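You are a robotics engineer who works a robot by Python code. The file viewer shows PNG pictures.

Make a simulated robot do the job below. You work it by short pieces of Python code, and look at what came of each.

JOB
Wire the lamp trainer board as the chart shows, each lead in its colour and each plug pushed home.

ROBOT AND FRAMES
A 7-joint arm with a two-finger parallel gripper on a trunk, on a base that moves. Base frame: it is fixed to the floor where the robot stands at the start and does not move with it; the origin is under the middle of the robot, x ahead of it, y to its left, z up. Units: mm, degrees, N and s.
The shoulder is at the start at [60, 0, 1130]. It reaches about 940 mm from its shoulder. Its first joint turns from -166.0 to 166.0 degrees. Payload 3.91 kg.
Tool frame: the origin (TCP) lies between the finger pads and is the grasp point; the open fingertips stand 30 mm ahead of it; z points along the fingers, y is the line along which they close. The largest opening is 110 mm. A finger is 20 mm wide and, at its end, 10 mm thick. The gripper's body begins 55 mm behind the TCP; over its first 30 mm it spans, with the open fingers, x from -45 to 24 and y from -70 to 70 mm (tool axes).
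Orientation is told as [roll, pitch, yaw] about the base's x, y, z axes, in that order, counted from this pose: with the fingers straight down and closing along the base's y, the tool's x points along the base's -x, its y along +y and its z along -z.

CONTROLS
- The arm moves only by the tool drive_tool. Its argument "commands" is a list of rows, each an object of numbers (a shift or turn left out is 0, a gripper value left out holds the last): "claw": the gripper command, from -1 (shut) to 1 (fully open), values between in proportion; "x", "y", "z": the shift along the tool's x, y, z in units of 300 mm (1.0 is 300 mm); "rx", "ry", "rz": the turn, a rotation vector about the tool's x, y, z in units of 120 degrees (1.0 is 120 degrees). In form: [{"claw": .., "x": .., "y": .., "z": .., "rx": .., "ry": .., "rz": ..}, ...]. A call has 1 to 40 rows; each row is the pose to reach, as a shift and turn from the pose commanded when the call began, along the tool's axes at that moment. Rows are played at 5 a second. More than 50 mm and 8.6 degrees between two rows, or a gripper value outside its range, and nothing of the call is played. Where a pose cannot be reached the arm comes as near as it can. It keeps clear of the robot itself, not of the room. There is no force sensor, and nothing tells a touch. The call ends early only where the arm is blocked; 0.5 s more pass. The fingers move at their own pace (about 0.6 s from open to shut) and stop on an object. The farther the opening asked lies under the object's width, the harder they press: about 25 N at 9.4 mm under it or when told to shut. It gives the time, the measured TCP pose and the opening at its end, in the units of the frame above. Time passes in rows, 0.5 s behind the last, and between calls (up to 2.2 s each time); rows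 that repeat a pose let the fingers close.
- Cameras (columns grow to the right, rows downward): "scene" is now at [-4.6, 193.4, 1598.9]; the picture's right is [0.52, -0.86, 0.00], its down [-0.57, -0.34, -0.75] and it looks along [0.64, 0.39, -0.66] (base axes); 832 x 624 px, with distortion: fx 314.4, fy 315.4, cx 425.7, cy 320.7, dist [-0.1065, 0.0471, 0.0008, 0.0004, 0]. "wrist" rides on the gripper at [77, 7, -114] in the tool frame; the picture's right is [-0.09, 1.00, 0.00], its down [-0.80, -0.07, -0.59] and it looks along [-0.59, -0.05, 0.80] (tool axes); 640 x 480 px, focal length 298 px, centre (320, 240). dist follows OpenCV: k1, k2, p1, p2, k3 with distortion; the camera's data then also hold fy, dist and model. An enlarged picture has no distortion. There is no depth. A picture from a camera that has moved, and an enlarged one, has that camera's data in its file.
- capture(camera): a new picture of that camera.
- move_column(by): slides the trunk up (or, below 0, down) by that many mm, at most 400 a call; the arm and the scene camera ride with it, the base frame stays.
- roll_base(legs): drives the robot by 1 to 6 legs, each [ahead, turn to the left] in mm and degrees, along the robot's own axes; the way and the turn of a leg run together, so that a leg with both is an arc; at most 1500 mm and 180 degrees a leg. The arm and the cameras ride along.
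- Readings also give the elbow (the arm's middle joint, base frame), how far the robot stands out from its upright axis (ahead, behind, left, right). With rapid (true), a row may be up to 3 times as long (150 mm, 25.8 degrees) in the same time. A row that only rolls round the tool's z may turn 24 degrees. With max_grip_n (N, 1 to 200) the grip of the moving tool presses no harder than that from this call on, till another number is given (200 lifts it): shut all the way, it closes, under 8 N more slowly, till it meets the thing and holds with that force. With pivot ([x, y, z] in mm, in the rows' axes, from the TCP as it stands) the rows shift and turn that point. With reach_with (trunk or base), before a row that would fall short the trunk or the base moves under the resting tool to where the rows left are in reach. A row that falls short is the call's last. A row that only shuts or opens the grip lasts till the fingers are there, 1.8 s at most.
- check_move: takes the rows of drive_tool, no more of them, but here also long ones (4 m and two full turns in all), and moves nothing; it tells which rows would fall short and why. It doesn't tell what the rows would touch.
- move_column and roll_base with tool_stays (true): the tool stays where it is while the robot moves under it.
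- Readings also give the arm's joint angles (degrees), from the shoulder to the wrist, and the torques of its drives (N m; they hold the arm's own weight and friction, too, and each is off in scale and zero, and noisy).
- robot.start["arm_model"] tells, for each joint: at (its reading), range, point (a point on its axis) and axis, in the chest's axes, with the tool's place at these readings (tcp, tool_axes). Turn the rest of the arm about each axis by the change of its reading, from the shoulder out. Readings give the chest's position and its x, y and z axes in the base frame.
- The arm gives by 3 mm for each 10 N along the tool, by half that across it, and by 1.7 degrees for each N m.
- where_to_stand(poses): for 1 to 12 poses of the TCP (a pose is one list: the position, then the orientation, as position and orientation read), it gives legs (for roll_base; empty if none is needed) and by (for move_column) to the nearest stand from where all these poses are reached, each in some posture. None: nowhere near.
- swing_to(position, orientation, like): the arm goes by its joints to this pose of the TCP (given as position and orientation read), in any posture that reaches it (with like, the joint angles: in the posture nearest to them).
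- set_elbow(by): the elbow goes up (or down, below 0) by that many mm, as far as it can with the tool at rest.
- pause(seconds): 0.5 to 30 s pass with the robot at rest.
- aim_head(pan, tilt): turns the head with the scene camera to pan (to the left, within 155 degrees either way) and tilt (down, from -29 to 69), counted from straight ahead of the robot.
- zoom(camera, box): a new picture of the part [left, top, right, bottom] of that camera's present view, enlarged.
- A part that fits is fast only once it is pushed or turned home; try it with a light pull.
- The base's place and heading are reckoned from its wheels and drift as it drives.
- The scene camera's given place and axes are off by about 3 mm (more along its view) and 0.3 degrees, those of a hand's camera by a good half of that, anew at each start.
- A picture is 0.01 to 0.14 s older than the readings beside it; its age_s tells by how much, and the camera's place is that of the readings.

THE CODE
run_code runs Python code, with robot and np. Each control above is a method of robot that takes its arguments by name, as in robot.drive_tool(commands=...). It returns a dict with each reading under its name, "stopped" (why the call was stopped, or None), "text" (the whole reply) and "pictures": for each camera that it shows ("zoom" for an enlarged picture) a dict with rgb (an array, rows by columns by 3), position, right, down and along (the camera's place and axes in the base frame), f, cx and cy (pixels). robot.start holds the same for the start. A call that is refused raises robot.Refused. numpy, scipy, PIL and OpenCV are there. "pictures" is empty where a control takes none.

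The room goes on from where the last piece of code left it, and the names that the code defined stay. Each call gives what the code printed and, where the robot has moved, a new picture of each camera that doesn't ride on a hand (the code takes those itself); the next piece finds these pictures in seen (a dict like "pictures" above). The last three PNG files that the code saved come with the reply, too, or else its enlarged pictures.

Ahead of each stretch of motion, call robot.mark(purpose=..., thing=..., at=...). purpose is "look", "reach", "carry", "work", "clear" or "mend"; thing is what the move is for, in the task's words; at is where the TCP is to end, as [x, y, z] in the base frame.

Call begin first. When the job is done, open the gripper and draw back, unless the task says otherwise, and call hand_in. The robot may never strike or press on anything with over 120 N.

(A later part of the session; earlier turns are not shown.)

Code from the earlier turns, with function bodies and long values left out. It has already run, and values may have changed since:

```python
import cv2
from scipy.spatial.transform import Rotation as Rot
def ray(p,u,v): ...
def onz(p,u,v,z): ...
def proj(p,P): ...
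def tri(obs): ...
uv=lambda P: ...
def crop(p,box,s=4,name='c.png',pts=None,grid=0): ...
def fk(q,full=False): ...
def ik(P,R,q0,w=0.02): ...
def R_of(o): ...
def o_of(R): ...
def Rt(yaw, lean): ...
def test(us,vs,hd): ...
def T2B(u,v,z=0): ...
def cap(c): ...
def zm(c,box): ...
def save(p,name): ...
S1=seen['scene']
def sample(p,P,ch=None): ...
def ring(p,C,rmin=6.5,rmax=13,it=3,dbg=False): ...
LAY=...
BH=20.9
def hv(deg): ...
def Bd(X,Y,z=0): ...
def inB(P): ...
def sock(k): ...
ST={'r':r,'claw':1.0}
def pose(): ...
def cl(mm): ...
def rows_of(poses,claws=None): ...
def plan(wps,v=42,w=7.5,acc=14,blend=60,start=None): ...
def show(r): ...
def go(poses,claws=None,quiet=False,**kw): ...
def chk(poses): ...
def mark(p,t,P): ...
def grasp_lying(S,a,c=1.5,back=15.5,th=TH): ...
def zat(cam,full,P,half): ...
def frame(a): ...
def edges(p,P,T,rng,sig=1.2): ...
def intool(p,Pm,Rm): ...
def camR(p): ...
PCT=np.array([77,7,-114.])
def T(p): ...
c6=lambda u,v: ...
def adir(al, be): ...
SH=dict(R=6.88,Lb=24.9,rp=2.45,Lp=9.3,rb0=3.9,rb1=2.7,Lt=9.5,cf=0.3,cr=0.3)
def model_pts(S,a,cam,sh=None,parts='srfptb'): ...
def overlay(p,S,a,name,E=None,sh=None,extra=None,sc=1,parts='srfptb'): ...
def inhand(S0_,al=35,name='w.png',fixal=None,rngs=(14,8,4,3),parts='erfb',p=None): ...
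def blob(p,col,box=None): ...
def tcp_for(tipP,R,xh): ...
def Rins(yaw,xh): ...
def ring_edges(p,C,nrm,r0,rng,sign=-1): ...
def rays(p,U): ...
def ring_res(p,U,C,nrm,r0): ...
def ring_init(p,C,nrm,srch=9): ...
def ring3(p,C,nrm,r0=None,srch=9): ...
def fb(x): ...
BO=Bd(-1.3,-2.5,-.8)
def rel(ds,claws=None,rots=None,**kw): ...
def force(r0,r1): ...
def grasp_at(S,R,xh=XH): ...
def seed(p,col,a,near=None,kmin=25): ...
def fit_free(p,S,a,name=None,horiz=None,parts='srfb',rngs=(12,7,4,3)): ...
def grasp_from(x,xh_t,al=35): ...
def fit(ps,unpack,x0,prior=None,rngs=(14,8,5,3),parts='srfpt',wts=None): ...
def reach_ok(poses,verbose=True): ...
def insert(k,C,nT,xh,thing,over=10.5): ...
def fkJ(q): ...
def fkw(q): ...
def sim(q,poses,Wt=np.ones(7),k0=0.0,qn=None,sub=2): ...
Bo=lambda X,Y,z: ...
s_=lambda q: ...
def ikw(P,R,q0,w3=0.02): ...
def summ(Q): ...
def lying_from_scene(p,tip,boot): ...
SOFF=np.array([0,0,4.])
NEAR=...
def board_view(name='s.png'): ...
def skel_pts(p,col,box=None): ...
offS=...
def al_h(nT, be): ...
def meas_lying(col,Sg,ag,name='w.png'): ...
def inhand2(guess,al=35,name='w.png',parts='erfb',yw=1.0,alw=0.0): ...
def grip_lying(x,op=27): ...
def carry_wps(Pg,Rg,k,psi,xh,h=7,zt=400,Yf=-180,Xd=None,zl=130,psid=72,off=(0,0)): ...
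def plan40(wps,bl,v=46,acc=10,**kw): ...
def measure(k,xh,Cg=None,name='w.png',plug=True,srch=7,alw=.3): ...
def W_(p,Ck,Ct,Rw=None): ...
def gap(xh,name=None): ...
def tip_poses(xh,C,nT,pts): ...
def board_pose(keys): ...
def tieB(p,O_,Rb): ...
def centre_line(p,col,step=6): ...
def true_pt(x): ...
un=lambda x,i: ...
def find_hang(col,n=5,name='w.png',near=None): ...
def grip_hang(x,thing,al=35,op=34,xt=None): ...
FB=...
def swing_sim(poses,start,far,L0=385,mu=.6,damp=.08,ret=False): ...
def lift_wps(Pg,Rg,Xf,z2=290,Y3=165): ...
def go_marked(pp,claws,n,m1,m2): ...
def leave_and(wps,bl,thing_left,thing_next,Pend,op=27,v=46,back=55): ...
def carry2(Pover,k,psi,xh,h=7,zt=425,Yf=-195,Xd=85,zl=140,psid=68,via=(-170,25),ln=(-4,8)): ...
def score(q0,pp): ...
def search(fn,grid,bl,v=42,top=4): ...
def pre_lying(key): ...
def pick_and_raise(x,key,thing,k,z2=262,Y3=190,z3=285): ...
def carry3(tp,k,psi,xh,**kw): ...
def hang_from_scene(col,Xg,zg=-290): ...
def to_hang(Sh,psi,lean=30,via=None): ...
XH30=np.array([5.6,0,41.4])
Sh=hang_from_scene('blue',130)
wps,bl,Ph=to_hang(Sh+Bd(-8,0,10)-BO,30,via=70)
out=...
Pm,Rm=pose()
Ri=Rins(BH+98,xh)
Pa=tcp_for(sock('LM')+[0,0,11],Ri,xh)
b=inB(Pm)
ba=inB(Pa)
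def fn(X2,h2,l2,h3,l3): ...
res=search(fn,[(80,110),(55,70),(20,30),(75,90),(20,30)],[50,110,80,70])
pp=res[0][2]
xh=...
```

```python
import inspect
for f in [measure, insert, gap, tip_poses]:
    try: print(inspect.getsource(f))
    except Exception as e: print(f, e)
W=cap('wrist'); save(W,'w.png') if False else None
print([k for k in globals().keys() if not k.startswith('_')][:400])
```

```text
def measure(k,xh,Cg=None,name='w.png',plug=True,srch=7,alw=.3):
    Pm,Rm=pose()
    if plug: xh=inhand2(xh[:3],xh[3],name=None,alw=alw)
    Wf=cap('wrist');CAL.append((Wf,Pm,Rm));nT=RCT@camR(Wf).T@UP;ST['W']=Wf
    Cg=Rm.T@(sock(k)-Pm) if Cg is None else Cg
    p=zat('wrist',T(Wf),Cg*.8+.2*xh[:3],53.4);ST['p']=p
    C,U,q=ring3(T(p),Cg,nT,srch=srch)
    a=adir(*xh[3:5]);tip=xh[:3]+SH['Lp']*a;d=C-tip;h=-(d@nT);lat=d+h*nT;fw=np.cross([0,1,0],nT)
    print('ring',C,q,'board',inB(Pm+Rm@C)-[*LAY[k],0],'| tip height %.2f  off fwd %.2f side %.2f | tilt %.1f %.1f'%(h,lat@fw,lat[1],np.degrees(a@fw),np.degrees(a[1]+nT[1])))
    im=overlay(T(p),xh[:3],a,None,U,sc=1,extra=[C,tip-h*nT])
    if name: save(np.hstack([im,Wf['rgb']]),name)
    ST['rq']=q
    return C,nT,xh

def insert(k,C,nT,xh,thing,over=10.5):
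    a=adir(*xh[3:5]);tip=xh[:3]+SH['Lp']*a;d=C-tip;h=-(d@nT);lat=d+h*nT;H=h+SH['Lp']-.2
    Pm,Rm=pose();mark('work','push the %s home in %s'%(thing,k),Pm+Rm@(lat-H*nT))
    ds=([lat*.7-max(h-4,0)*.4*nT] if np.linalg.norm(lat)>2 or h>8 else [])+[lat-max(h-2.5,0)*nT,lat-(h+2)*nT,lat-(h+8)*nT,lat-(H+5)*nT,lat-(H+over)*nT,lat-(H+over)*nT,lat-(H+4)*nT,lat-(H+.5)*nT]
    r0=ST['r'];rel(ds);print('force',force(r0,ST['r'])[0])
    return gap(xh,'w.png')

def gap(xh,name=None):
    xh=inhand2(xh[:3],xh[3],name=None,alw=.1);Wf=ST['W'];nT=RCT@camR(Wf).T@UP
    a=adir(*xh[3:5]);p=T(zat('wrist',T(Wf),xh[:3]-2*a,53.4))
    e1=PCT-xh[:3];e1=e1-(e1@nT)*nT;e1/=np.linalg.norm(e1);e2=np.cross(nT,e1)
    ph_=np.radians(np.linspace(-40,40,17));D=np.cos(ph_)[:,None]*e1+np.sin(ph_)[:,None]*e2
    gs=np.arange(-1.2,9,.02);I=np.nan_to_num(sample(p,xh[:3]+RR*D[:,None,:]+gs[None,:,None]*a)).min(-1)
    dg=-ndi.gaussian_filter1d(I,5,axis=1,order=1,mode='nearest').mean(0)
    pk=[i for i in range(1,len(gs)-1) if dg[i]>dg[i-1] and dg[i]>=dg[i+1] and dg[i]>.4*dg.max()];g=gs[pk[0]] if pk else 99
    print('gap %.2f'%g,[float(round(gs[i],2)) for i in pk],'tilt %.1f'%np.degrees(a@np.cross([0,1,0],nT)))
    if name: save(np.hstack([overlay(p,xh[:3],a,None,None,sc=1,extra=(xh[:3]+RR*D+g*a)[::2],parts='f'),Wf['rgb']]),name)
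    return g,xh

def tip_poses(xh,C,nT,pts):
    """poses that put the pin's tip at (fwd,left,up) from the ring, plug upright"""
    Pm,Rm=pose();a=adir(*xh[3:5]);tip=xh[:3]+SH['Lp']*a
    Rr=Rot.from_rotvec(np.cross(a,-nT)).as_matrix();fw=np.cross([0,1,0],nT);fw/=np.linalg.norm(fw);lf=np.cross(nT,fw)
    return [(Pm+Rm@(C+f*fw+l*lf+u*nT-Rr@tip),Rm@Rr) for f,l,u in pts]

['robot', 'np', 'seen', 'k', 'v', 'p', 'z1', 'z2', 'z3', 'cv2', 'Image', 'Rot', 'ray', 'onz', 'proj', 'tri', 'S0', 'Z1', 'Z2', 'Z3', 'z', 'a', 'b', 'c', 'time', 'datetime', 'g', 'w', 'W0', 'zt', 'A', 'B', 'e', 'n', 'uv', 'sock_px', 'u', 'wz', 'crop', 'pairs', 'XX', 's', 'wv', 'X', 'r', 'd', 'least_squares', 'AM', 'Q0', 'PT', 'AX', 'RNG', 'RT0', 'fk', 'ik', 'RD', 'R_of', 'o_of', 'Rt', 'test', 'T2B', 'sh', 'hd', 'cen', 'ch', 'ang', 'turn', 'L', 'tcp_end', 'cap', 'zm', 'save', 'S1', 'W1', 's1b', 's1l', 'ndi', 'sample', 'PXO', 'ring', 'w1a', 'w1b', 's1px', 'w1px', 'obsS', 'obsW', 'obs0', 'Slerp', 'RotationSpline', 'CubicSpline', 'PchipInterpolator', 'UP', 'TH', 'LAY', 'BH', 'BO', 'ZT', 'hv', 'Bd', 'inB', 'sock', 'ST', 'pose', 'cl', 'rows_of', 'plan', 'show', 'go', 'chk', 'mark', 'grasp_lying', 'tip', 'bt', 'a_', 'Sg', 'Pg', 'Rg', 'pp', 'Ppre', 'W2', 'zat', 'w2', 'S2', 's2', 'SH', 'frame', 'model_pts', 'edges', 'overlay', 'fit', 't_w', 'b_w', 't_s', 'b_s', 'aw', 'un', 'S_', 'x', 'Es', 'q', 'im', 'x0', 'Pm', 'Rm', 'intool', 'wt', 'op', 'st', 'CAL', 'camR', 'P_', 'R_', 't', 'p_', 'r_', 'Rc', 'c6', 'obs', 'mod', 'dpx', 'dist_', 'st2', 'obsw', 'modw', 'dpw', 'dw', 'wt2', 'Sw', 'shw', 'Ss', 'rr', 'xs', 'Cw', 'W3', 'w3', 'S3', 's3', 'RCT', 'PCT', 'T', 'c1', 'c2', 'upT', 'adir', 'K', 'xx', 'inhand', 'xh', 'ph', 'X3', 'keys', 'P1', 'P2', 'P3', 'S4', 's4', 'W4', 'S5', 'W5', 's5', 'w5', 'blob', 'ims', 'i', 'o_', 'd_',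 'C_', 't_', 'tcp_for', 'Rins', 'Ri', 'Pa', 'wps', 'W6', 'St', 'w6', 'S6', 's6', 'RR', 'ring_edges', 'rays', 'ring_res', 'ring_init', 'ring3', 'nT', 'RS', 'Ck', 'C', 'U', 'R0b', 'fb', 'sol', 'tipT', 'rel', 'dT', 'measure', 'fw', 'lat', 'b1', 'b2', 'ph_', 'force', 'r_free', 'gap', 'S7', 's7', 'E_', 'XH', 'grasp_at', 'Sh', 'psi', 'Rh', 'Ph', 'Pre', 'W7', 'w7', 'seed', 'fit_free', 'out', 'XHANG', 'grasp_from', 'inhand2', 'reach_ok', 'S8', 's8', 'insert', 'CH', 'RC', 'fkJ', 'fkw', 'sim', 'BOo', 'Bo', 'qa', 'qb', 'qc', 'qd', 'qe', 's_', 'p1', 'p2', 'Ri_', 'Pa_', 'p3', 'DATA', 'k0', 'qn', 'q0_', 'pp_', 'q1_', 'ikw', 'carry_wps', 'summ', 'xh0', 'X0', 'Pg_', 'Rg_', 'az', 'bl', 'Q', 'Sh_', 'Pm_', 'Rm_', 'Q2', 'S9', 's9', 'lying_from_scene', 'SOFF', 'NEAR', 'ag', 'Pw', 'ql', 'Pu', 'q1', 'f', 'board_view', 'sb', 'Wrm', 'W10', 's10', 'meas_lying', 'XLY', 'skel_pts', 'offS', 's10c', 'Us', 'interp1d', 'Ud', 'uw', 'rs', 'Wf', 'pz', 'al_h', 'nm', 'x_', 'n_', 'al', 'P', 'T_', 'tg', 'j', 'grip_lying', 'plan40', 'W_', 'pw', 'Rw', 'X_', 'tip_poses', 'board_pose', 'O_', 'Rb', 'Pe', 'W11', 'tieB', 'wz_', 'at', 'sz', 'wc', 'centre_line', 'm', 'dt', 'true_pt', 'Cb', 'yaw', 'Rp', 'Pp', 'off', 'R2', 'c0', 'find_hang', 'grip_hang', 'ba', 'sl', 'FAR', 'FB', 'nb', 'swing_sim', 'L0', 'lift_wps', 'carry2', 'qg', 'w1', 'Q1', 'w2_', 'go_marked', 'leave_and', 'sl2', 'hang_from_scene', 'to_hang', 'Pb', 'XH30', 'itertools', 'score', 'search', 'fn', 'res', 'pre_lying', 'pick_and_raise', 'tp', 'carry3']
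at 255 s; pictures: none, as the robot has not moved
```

```python
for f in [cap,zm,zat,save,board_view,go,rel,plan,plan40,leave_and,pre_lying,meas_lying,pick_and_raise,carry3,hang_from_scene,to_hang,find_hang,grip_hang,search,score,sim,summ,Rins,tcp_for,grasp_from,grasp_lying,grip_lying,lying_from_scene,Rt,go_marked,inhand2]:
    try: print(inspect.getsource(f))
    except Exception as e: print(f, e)
C,nT,xh=measure('LM',xh,alw=.1)
Sx=cap('scene'); s=zat('scene',Sx,sock('LM')+[0,0,20],100); save(s['rgb'],'s.png')
```

```text
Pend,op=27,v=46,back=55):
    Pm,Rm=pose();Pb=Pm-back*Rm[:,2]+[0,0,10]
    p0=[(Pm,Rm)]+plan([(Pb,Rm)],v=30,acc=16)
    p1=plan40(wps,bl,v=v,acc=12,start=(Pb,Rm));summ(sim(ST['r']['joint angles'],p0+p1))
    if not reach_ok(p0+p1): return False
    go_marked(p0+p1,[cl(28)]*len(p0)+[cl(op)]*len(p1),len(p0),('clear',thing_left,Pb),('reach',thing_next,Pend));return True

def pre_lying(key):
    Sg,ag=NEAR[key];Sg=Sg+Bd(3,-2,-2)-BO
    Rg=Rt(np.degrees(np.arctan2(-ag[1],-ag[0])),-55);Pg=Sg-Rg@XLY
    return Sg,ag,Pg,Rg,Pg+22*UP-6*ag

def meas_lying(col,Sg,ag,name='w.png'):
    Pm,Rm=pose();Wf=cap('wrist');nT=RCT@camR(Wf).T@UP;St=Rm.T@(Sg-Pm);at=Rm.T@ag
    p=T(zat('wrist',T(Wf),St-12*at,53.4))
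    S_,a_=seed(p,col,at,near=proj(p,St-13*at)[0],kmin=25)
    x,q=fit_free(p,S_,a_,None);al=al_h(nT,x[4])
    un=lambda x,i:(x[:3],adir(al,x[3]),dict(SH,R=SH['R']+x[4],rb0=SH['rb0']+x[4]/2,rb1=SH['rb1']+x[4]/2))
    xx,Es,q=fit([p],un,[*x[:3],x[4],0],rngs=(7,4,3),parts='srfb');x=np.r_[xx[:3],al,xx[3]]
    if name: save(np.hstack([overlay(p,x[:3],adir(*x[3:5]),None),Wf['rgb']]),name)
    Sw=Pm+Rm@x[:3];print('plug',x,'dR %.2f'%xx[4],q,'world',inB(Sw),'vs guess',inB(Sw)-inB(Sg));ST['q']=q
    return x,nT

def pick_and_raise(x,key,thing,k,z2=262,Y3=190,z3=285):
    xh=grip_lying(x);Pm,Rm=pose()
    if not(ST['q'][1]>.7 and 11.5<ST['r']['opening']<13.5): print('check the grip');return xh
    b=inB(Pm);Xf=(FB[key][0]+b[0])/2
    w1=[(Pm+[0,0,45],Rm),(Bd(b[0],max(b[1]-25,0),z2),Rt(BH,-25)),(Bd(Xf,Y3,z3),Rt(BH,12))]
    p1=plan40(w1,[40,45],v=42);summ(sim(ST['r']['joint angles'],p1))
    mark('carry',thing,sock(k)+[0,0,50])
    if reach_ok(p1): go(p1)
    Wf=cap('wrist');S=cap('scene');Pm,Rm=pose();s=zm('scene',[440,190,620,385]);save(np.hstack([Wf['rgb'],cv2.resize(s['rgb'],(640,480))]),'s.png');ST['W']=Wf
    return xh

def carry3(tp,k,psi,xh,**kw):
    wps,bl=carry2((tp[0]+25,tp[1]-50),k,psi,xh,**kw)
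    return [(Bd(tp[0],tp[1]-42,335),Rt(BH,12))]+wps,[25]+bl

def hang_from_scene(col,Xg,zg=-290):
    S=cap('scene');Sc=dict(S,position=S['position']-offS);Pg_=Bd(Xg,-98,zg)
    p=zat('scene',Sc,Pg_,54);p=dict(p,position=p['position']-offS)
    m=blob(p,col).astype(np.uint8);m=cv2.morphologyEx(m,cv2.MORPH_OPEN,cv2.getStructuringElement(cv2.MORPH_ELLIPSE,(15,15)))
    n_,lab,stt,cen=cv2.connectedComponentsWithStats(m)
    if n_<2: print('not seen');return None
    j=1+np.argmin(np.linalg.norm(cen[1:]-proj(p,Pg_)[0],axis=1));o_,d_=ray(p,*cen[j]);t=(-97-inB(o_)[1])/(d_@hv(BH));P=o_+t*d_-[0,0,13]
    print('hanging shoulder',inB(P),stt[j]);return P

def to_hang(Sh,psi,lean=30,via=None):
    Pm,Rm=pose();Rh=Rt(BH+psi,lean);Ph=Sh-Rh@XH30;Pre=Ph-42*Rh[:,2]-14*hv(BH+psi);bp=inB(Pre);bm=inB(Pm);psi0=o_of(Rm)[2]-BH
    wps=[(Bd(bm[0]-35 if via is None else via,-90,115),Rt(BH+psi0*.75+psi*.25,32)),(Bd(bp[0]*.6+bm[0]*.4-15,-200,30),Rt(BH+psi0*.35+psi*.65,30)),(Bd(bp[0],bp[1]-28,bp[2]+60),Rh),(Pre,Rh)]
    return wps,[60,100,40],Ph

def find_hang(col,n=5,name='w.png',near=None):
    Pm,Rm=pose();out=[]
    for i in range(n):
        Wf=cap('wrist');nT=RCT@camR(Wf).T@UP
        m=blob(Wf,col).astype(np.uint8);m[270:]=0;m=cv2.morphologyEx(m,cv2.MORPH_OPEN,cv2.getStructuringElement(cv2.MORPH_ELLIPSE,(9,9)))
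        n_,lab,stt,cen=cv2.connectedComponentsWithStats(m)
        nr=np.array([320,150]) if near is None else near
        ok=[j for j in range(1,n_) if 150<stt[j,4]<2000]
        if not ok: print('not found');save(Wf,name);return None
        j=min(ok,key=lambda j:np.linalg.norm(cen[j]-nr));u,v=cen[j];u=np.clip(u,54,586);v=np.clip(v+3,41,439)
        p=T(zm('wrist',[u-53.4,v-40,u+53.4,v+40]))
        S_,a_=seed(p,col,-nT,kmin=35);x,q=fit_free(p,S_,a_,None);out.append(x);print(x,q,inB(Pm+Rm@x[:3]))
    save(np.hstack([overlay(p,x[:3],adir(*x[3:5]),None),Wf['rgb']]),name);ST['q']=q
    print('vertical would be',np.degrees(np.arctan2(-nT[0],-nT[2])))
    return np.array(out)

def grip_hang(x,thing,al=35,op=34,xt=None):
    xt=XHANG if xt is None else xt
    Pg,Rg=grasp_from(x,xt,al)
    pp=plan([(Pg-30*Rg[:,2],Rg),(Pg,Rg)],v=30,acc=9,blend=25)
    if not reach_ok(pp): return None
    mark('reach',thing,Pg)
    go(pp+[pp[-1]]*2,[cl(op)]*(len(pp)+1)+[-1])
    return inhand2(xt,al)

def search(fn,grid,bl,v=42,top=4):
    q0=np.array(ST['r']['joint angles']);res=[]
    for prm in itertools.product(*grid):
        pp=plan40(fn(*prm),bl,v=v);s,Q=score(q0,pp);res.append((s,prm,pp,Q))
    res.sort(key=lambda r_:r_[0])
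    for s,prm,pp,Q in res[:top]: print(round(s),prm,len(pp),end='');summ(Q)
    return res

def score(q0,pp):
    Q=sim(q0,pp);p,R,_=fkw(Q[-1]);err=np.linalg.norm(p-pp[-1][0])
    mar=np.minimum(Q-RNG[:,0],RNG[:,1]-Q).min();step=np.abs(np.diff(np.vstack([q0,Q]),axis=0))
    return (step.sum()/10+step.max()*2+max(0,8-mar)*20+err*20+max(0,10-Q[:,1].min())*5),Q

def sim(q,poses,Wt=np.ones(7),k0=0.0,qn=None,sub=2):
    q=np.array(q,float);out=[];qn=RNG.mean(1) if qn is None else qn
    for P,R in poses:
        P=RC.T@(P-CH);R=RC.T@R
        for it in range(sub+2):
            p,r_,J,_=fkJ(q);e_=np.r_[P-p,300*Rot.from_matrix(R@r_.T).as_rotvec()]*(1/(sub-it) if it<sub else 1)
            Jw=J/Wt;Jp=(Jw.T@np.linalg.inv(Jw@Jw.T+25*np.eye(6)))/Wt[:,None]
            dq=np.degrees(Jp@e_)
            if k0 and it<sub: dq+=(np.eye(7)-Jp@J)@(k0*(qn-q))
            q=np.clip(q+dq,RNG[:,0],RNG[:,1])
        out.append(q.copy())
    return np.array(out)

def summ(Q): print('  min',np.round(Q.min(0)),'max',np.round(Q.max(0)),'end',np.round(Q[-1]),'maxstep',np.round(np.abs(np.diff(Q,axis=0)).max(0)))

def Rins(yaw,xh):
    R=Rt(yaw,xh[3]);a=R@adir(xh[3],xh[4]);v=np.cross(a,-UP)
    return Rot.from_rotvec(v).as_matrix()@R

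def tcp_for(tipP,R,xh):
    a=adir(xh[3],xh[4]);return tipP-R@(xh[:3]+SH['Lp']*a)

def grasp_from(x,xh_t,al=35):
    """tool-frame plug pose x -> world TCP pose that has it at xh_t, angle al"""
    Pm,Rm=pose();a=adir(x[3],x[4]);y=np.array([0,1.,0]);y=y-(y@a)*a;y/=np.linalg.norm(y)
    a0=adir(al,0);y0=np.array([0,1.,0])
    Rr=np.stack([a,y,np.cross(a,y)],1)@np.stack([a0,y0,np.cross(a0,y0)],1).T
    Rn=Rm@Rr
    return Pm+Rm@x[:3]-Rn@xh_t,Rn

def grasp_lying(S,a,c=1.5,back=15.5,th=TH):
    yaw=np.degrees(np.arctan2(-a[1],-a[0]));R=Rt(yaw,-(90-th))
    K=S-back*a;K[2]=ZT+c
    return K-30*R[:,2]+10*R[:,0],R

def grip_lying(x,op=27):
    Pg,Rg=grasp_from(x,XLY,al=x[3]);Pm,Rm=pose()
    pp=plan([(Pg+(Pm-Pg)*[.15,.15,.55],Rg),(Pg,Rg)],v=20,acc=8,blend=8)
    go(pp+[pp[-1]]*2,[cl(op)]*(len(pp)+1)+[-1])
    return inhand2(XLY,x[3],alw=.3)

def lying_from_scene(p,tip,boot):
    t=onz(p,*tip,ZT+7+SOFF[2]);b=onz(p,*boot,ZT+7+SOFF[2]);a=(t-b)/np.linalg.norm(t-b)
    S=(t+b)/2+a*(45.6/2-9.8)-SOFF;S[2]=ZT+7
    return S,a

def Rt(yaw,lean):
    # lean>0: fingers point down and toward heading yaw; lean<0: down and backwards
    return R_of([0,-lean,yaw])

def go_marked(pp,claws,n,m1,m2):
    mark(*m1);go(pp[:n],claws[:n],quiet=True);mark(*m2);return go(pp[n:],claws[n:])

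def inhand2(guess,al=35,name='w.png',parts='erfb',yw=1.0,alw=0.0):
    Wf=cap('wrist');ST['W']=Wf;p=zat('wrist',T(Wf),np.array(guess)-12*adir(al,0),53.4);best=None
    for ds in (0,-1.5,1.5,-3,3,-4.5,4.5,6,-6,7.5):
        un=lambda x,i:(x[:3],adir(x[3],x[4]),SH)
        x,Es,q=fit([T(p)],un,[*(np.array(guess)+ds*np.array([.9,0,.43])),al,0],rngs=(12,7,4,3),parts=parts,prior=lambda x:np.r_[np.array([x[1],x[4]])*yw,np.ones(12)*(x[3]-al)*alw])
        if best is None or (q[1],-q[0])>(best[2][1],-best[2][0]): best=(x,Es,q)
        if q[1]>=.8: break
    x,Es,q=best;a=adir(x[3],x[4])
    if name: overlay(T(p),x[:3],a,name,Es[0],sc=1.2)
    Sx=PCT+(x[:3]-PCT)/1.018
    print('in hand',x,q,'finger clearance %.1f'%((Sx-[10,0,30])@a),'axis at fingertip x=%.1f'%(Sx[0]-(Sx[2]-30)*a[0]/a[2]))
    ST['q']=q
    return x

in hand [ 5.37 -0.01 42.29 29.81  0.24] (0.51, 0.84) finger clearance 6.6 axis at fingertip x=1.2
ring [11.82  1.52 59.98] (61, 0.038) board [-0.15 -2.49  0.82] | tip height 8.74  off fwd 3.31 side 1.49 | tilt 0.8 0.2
at 255 s; pictures: w.png, s.png
```

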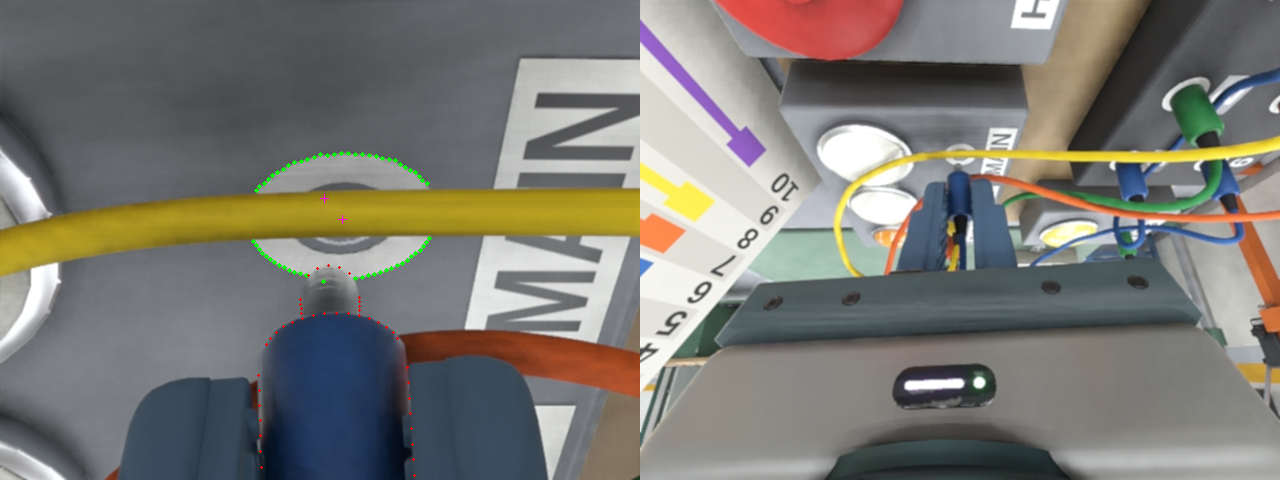

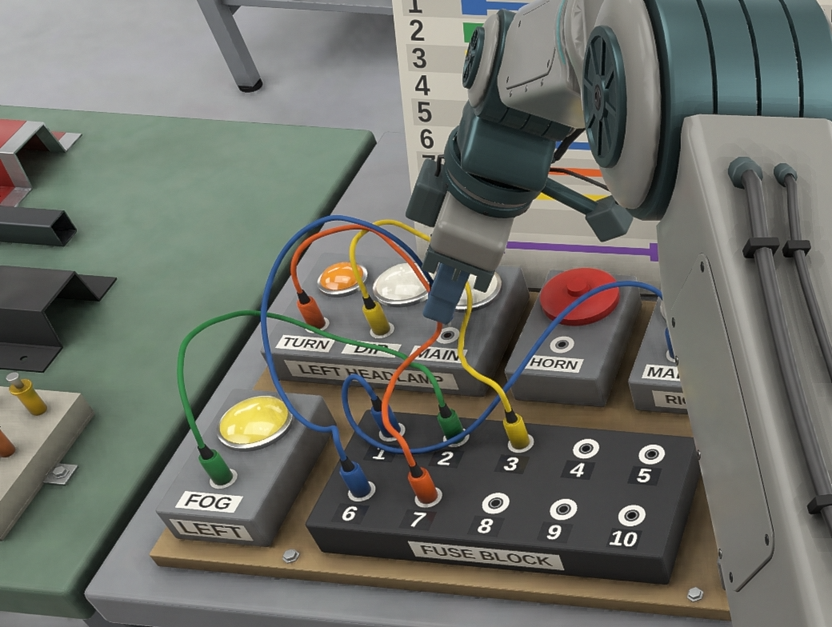

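```python
s=zat('scene',Sx,sock('LM')+[0,0,20],30)
p=ST['p']
Pm,Rm=pose()
for u_,v_ in [(420,346),(460,346),(520,352),(600,368)]:
    o_,d_=ray(T(p),u_,v_)
    col=p['rgb'][v_-35:v_+35,u_].astype(int); m=(col[:,0]-col[:,2])>45
    print(u_,m.sum(),4*p['f']/max(m.sum(),1))
    pts=np.array([o_+t*d_ for t in (165,175,185,195,205)])
    print(np.round([inB(Pm+Rm@q_)-[*LAY['LM'],0] for q_ in pts],1).tolist())
im=s['rgb'].copy()
Sc=dict(s,position=s['position']-offS)
o_,d_=ray(T(p),460,346)
for t in (165,175,185,195,205):
    uv=proj(Sc,Pm+Rm@(o_+t*d_))[0];cv2.circle(im,tuple(int(i) for i in uv),3,(255,0,255),-1)
uv=proj(Sc,Pm+Rm@C)[0];cv2.circle(im,tuple(int(i) for i in uv),3,(0,255,0),-1)
save(im,'s.png')
```

```text
420 28 255.58571428571426
[[-10.2, -7.8, 23.2], [-2.1, -9.0, 17.4], [6.0, -10.3, 11.7], [14.1, -11.5, 6.0], [22.2, -12.8, 0.2]]
460 24 298.18333333333334
[[-10.6, -11.4, 23.4], [-2.5, -12.8, 17.7], [5.5, -14.3, 12.0], [13.6, -15.7, 6.3], [21.7, -17.2, 0.6]]
520 40 178.91
[[-11.0, -16.7, 24.4], [-3.0, -18.5, 18.7], [5.1, -20.2, 13.1], [13.1, -22.0, 7.4], [21.2, -23.8, 1.8]]
600 45 159.0311111111111
[[-11.4, -23.7, 26.3], [-3.4, -25.9, 20.8], [4.7, -28.1, 15.3], [12.7, -30.3, 9.7], [20.7, -32.5, 4.2]]
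at 255 s; pictures: s.png
```

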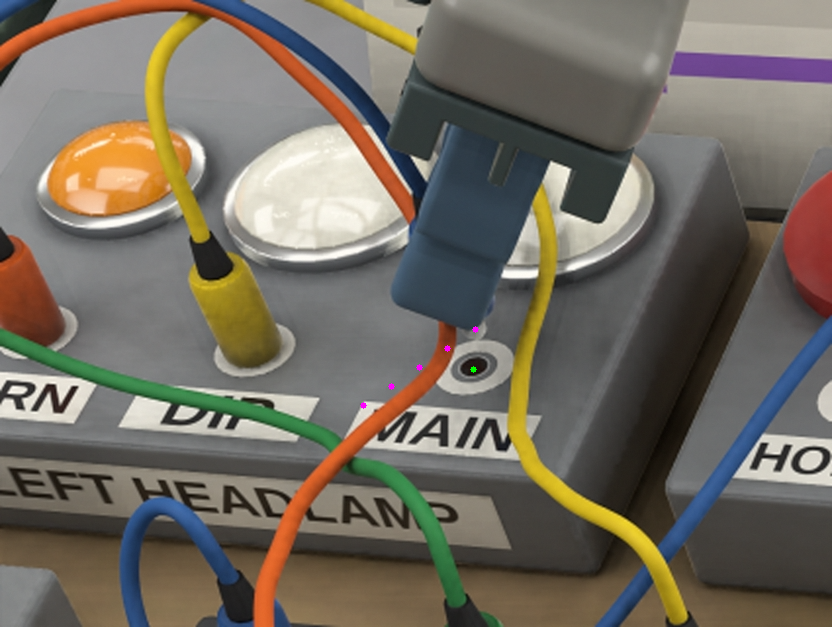

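```python
a=adir(*xh[3:5]);tip=xh[:3]+SH['Lp']*a;d=C-tip;h=-(d@nT);lat=d+h*nT
Pm,Rm=pose();mark('work','push the blue plug home in LEFT MAIN',Pm+Rm@(lat-(h+9.6)*nT))
rel([lat*.7-max(h-4,0)*.4*nT,lat-(h-2.5)*nT,lat-(h+2)*nT])
g,xh=gap(xh,'w.png')
Sx=cap('scene');s=zat('scene',Sx,sock('LM')+[0,0,20],30);save(s['rgb'],'s.png')
```

```text
t 255.7 P [422.4, 961.0, 945.4] B [ 79.38 164.41  48.7 ] o [0.1, -30.5, 118.9] open 12.7 q [32.4, 61.1, 19.9, 65.1, 15.8, 45.2, -79.8] tq [-0.94, -19.85, 3.4, -4.33, 0.35, 0.03, -0.07] stopped None
   err [-0.38  1.26  0.94]
in hand [ 5.88 -0.11 41.74 31.04 -0.04] (0.72, 0.76) finger clearance 6.2 axis at fingertip x=1.7
gap 8.00 [8.0] tilt -0.4
at 256 s; pictures: scene, w.png, s.png
```

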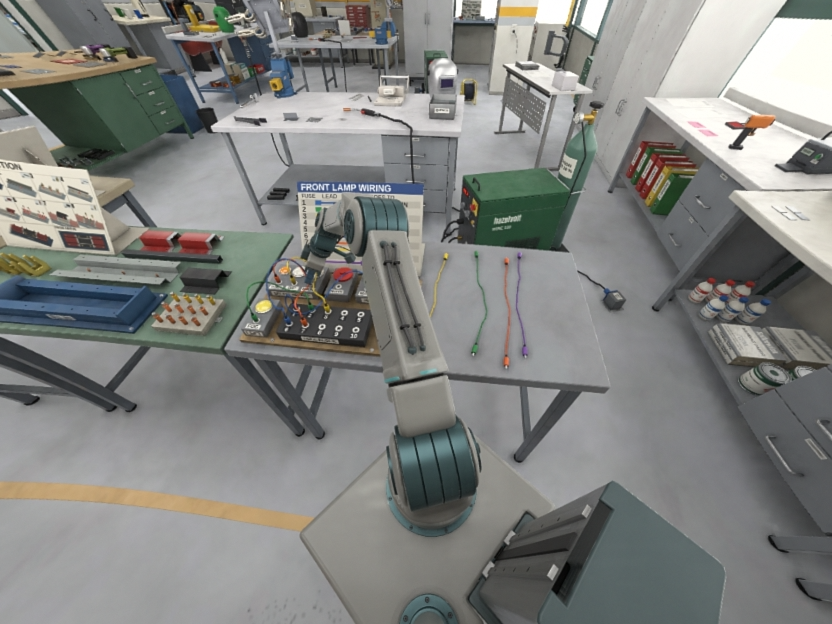

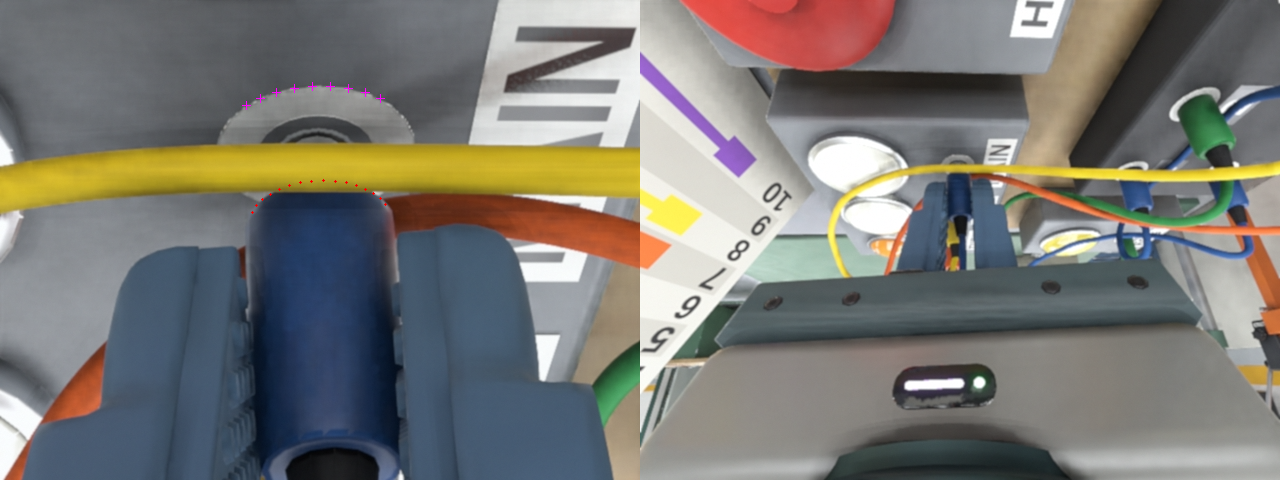

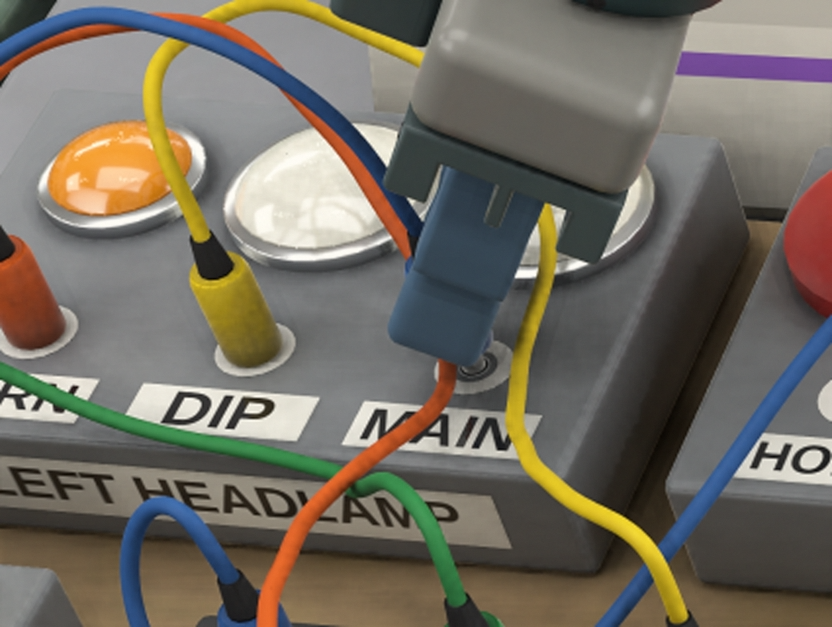

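```python
Pm,Rm=pose();a=adir(*xh[3:5]);tipT=xh[:3]+SH['Lp']*a
Cw=Pm+Rm@(tipT+1.8*nT)   # ring centre in the world
def tp_w(dX,dY,up,tilt):
    R=Rot.from_rotvec(-np.radians(tilt)*Rm[:,1]).as_matrix()@Rm
    return Cw+(Bd(dX,dY,up)-Bd(0,0,0))-R@tipT,R
pp=[tp_w(0,0,3,0),tp_w(-5,3,5,4),tp_w(-11,7,5,9),tp_w(-17,11,5,13)]
for P,R in pp: print(inB(P),o_of(R),'cam',inB(P+R@PCT))
summ(sim(ST['r']['joint angles'],pp))
mark('mend','slide the blue plug off the orange cable',pp[-1][0])
go(pp)
xh=inhand2(xh[:3],xh[3],name=None,alw=.1);Wf=ST['W'];p=zat('wrist',T(Wf),xh[:3],70);save(np.hstack([p['rgb'],Wf['rgb']]),'w.png')
Sx=cap('scene');s=zat('scene',Sx,sock('LM')+[0,0,20],45);save(s['rgb'],'s.png')
```

```text
[ 79.38 164.41  53.5 ] [  0.1 -30.5 118.9] cam [-44.57 174.96 112.66]
[ 71.06 167.88  54.26] [  0.1  -34.5  118.89] cam [-56.68 178.95 104.61]
[ 61.03 172.44  52.39] [  0.11 -39.5  118.88] cam [-70.57 184.05  91.39]
[ 51.94 176.88  50.64] [  0.12 -43.5  118.87] cam [-82.04 188.81  80.34]
  min [ 32.  61.  20.  65.  16.  42. -93.] max [ 44.  64.  31.  70.  23.  46. -80.] end [ 44.  64.  31.  70.  23.  42. -93.] maxstep [5. 1. 4. 2. 3. 2. 5.]
t 257.0 P [445.2, 940.5, 944.0] B [ 52.09 178.39  47.3 ] o [0.3, -43.6, 118.8] open 12.7 q [44.4, 64.2, 31.0, 69.1, 22.4, 42.1, -93.4] tq [-0.19, -21.26, 5.06, -4.0, 0.5, -0.06, -0.04] stopped None
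   err [ 1.36  0.69 -3.34]
in hand [ 3.91 -0.   44.46 30.21  0.66] (0.88, 0.66) finger clearance 7.7 axis at fingertip x=-1.6
at 257 s; pictures: scene, w.png, s.png
```

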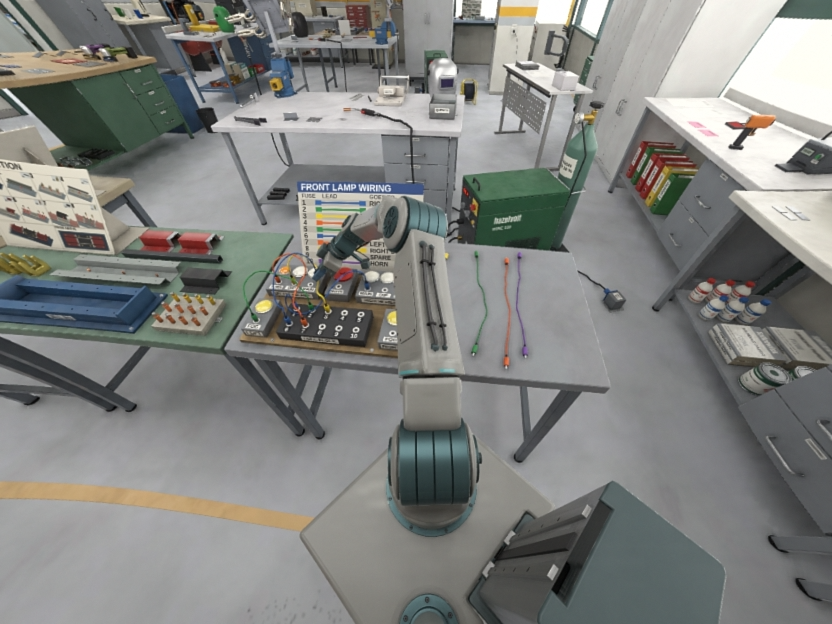

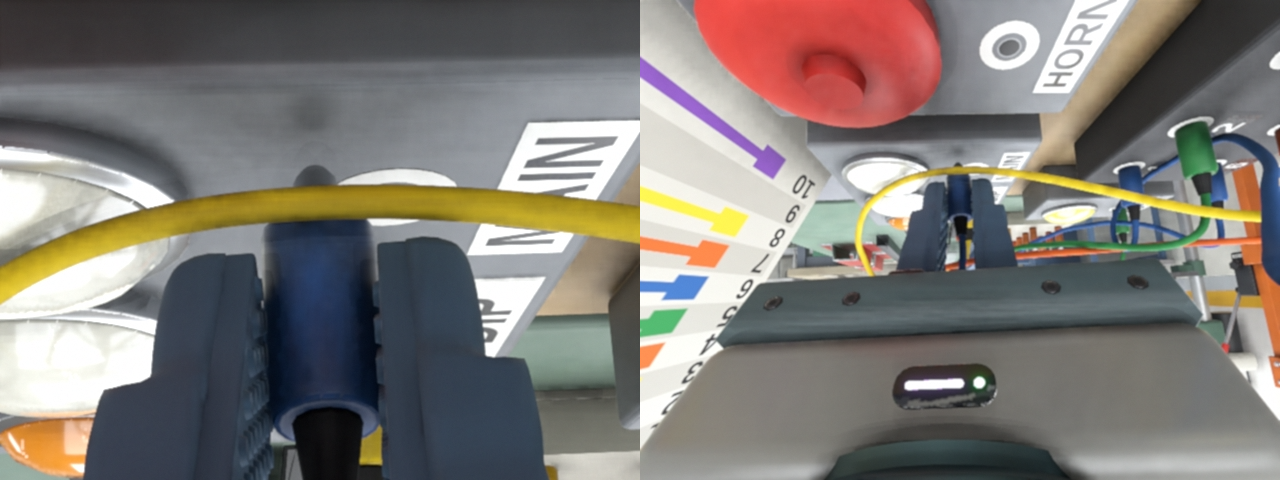

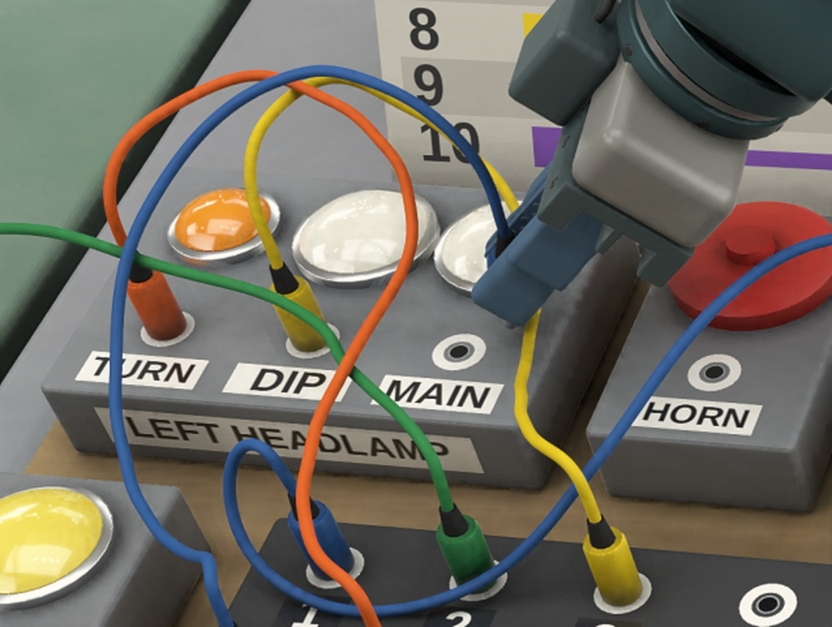

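```python
xh=np.array([5.37,-0.01,42.29,29.81,0.24])
pp=[tp_w(-10,6,8,8),tp_w(-3,2,8,2),tp_w(0,0,7.5,0)]
mark('carry','blue plug to LEFT MAIN',pp[-1][0])
go(pp)
C,nT,xh2=measure('LM',xh,alw=.1)
Sx=cap('scene');s=zat('scene',Sx,sock('LM')+[0,0,20],45);save(s['rgb'],'s.png')
```

```text
t 258.4 P [422.5, 962.4, 956.4] B [ 80.65 165.    59.7 ] o [0.0, -30.5, 119.0] open 12.7 q [32.4, 60.0, 20.0, 65.2, 15.6, 46.0, -79.1] tq [0.28, -21.19, 3.77, -4.68, 0.52, -0.2, -0.09] stopped None
   err [0.1 1.4 1.7]
in hand [ 5.57 -0.11 42.43 31.28 -0.02] (0.48, 0.88) finger clearance 6.6 axis at fingertip x=1.0
ring [15.91 -0.69 60.81] (58, 0.02) board [ 2.73 -1.04 -0.77] | tip height 11.32  off fwd 0.53 side -0.57 | tilt -0.9 -0.0
at 258 s; pictures: scene, w.png, s.png
```

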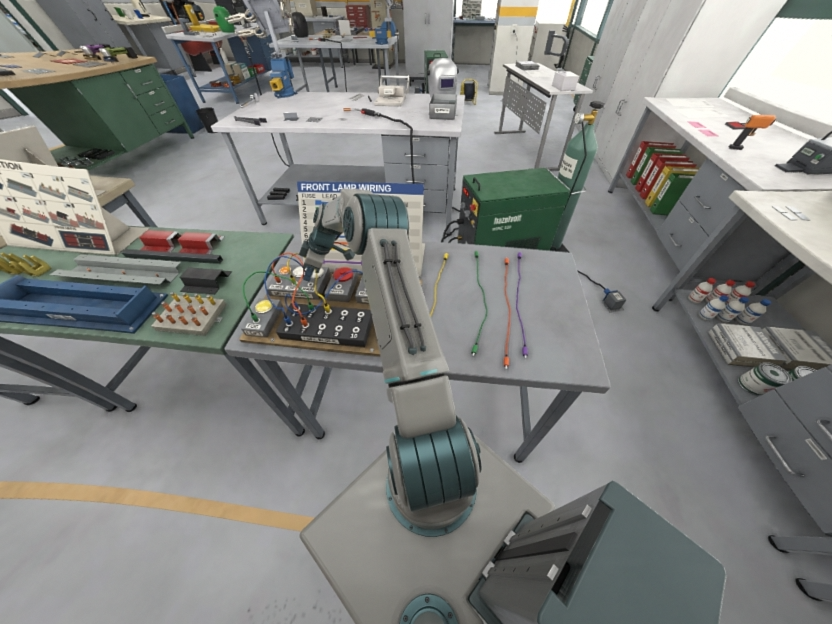

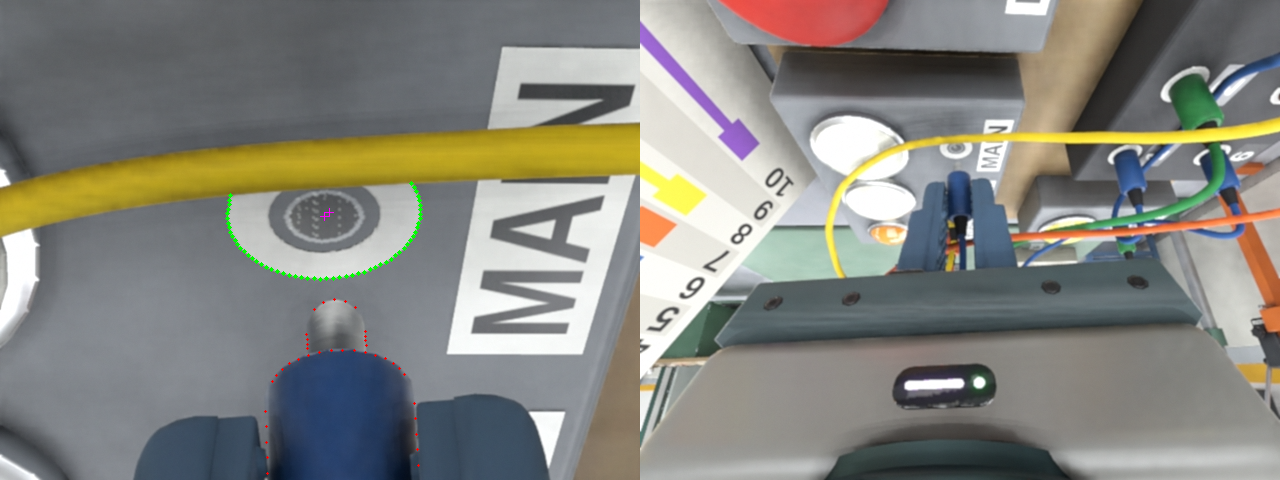

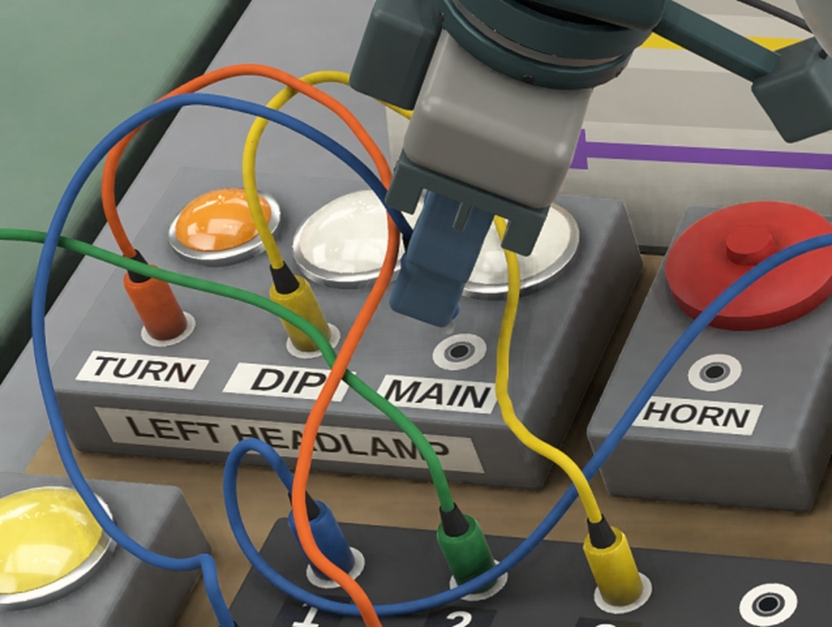

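```python
xh=xh2
g,xh=insert('LEFT MAIN',C,nT,xh,'blue plug')
Sx=cap('scene');s=zm('scene',[400,230,620,395]);save(s['rgb'],'s.png')
for k_ in NEAR: print(k_,inB(NEAR[k_][0]),np.round(NEAR[k_][1],2),FB.get(k_))
```

```text
t 260.5 P [422.6, 961.7, 936.9] B [ 79.96 164.84  40.2 ] o [-0.2, -30.8, 119.1] open 12.7 q [32.8, 61.8, 20.5, 65.3, 15.6, 44.1, -80.2] tq [-1.26, -20.24, 2.8, -3.79, 0.12, 0.46, -0.05] stopped None
   err [-0.12 -1.47  1.89]
force [1.43 0.73 1.3 ]
in hand [ 7.01 -0.06 40.64 33.63  0.13] (0.76, 0.74) finger clearance 5.6 axis at fingertip x=3.0
gap -0.02 [-0.02] tilt -2.7
y1 [-279.3  -41.1  -39.5] [-0.96 -0.27  0.  ] [-330.67  373.24  -39.5 ]
y2 [-397.72    5.18  -39.5 ] [-0.93 -0.38  0.  ] [-384.63  424.51  -39.5 ]
g1 [-440.64  -10.36  -39.5 ] [-0.99 -0.17  0.  ] [-444.06  408.63  -39.5 ]
g2 [-479.05  -39.71  -39.5 ] [-0.95 -0.32  0.  ] None
o1 [-529.32  -42.31  -39.5 ] [-0.95 -0.3   0.  ] [-551.64  377.25  -39.5 ]
p [-584.22   -1.59  -39.5 ] [-0.95 -0.32  0.  ] [-599.99  416.96  -39.5 ]
o2 [-665.92  -49.43  -39.5 ] [-0.92 -0.38  0.  ] [-648.96  370.03  -39.5 ]
b1 [-701.98  -10.39  -39.5 ] [-0.94 -0.35  0.  ] [-674.58  406.77  -39.5 ]
at 261 s; pictures: scene, w.png, s.png
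```

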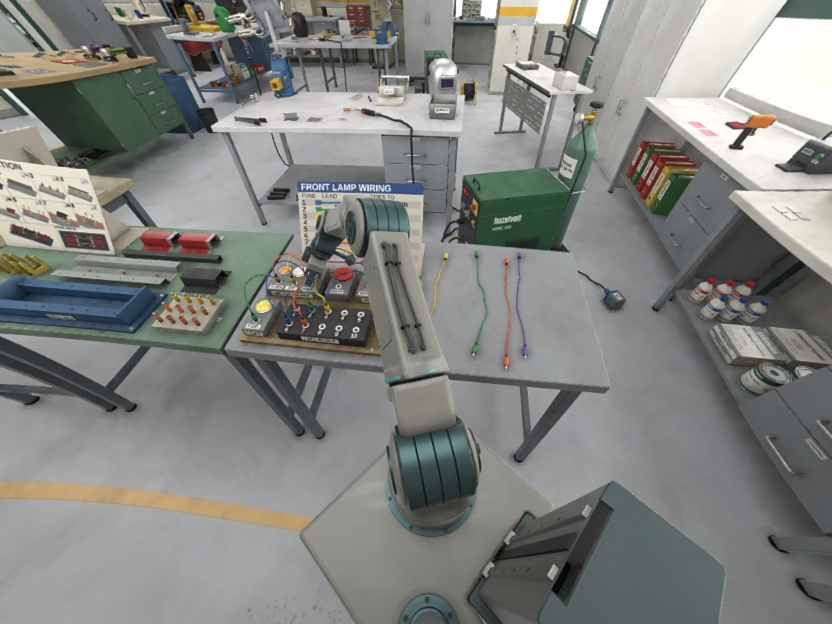

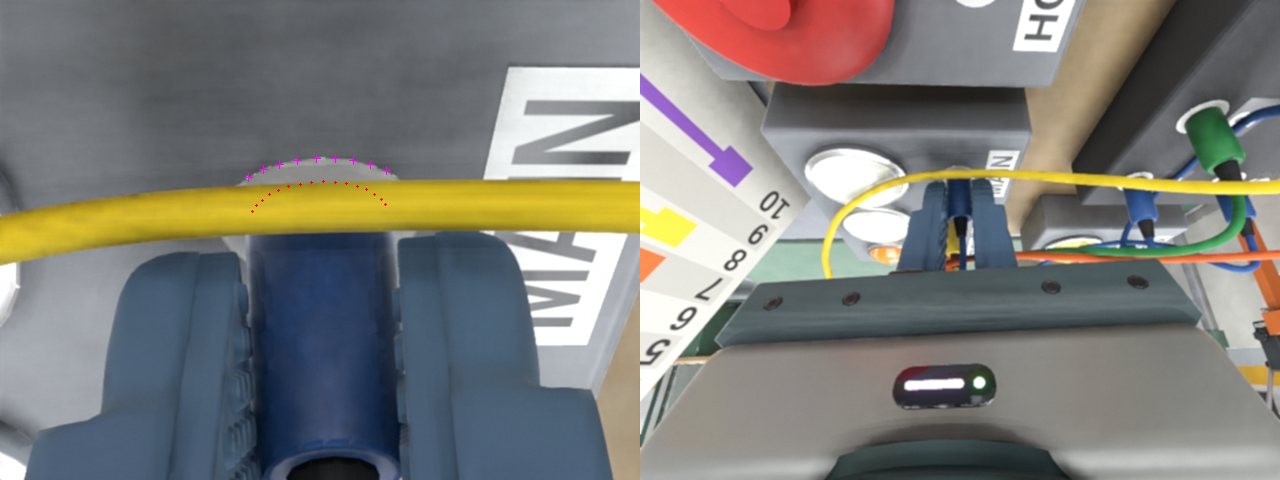

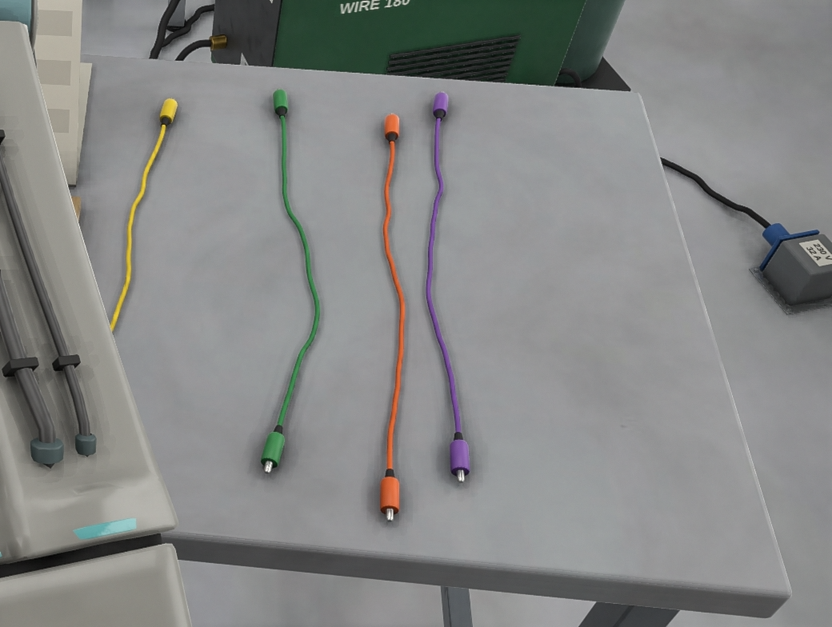

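```python
Sx=cap('scene');Sc=dict(Sx,position=Sx['position']-offS)
p=zat('scene',Sc,Bd(-300,350,-30),26);pc=dict(p,position=p['position']-offS);save(p['rgb'],'s.png');ST['ps']=p
print(offS,SOFF)
save(np.hstack([cv2.resize(S1['rgb'][150:400,270:520],(750,750),interpolation=cv2.INTER_CUBIC)]),'s1.png')
```

```text
[ 6.81 -4.08  0.3 ] [0.72 1.3  4.  ]
at 261 s; pictures: s.png, s1.png
```

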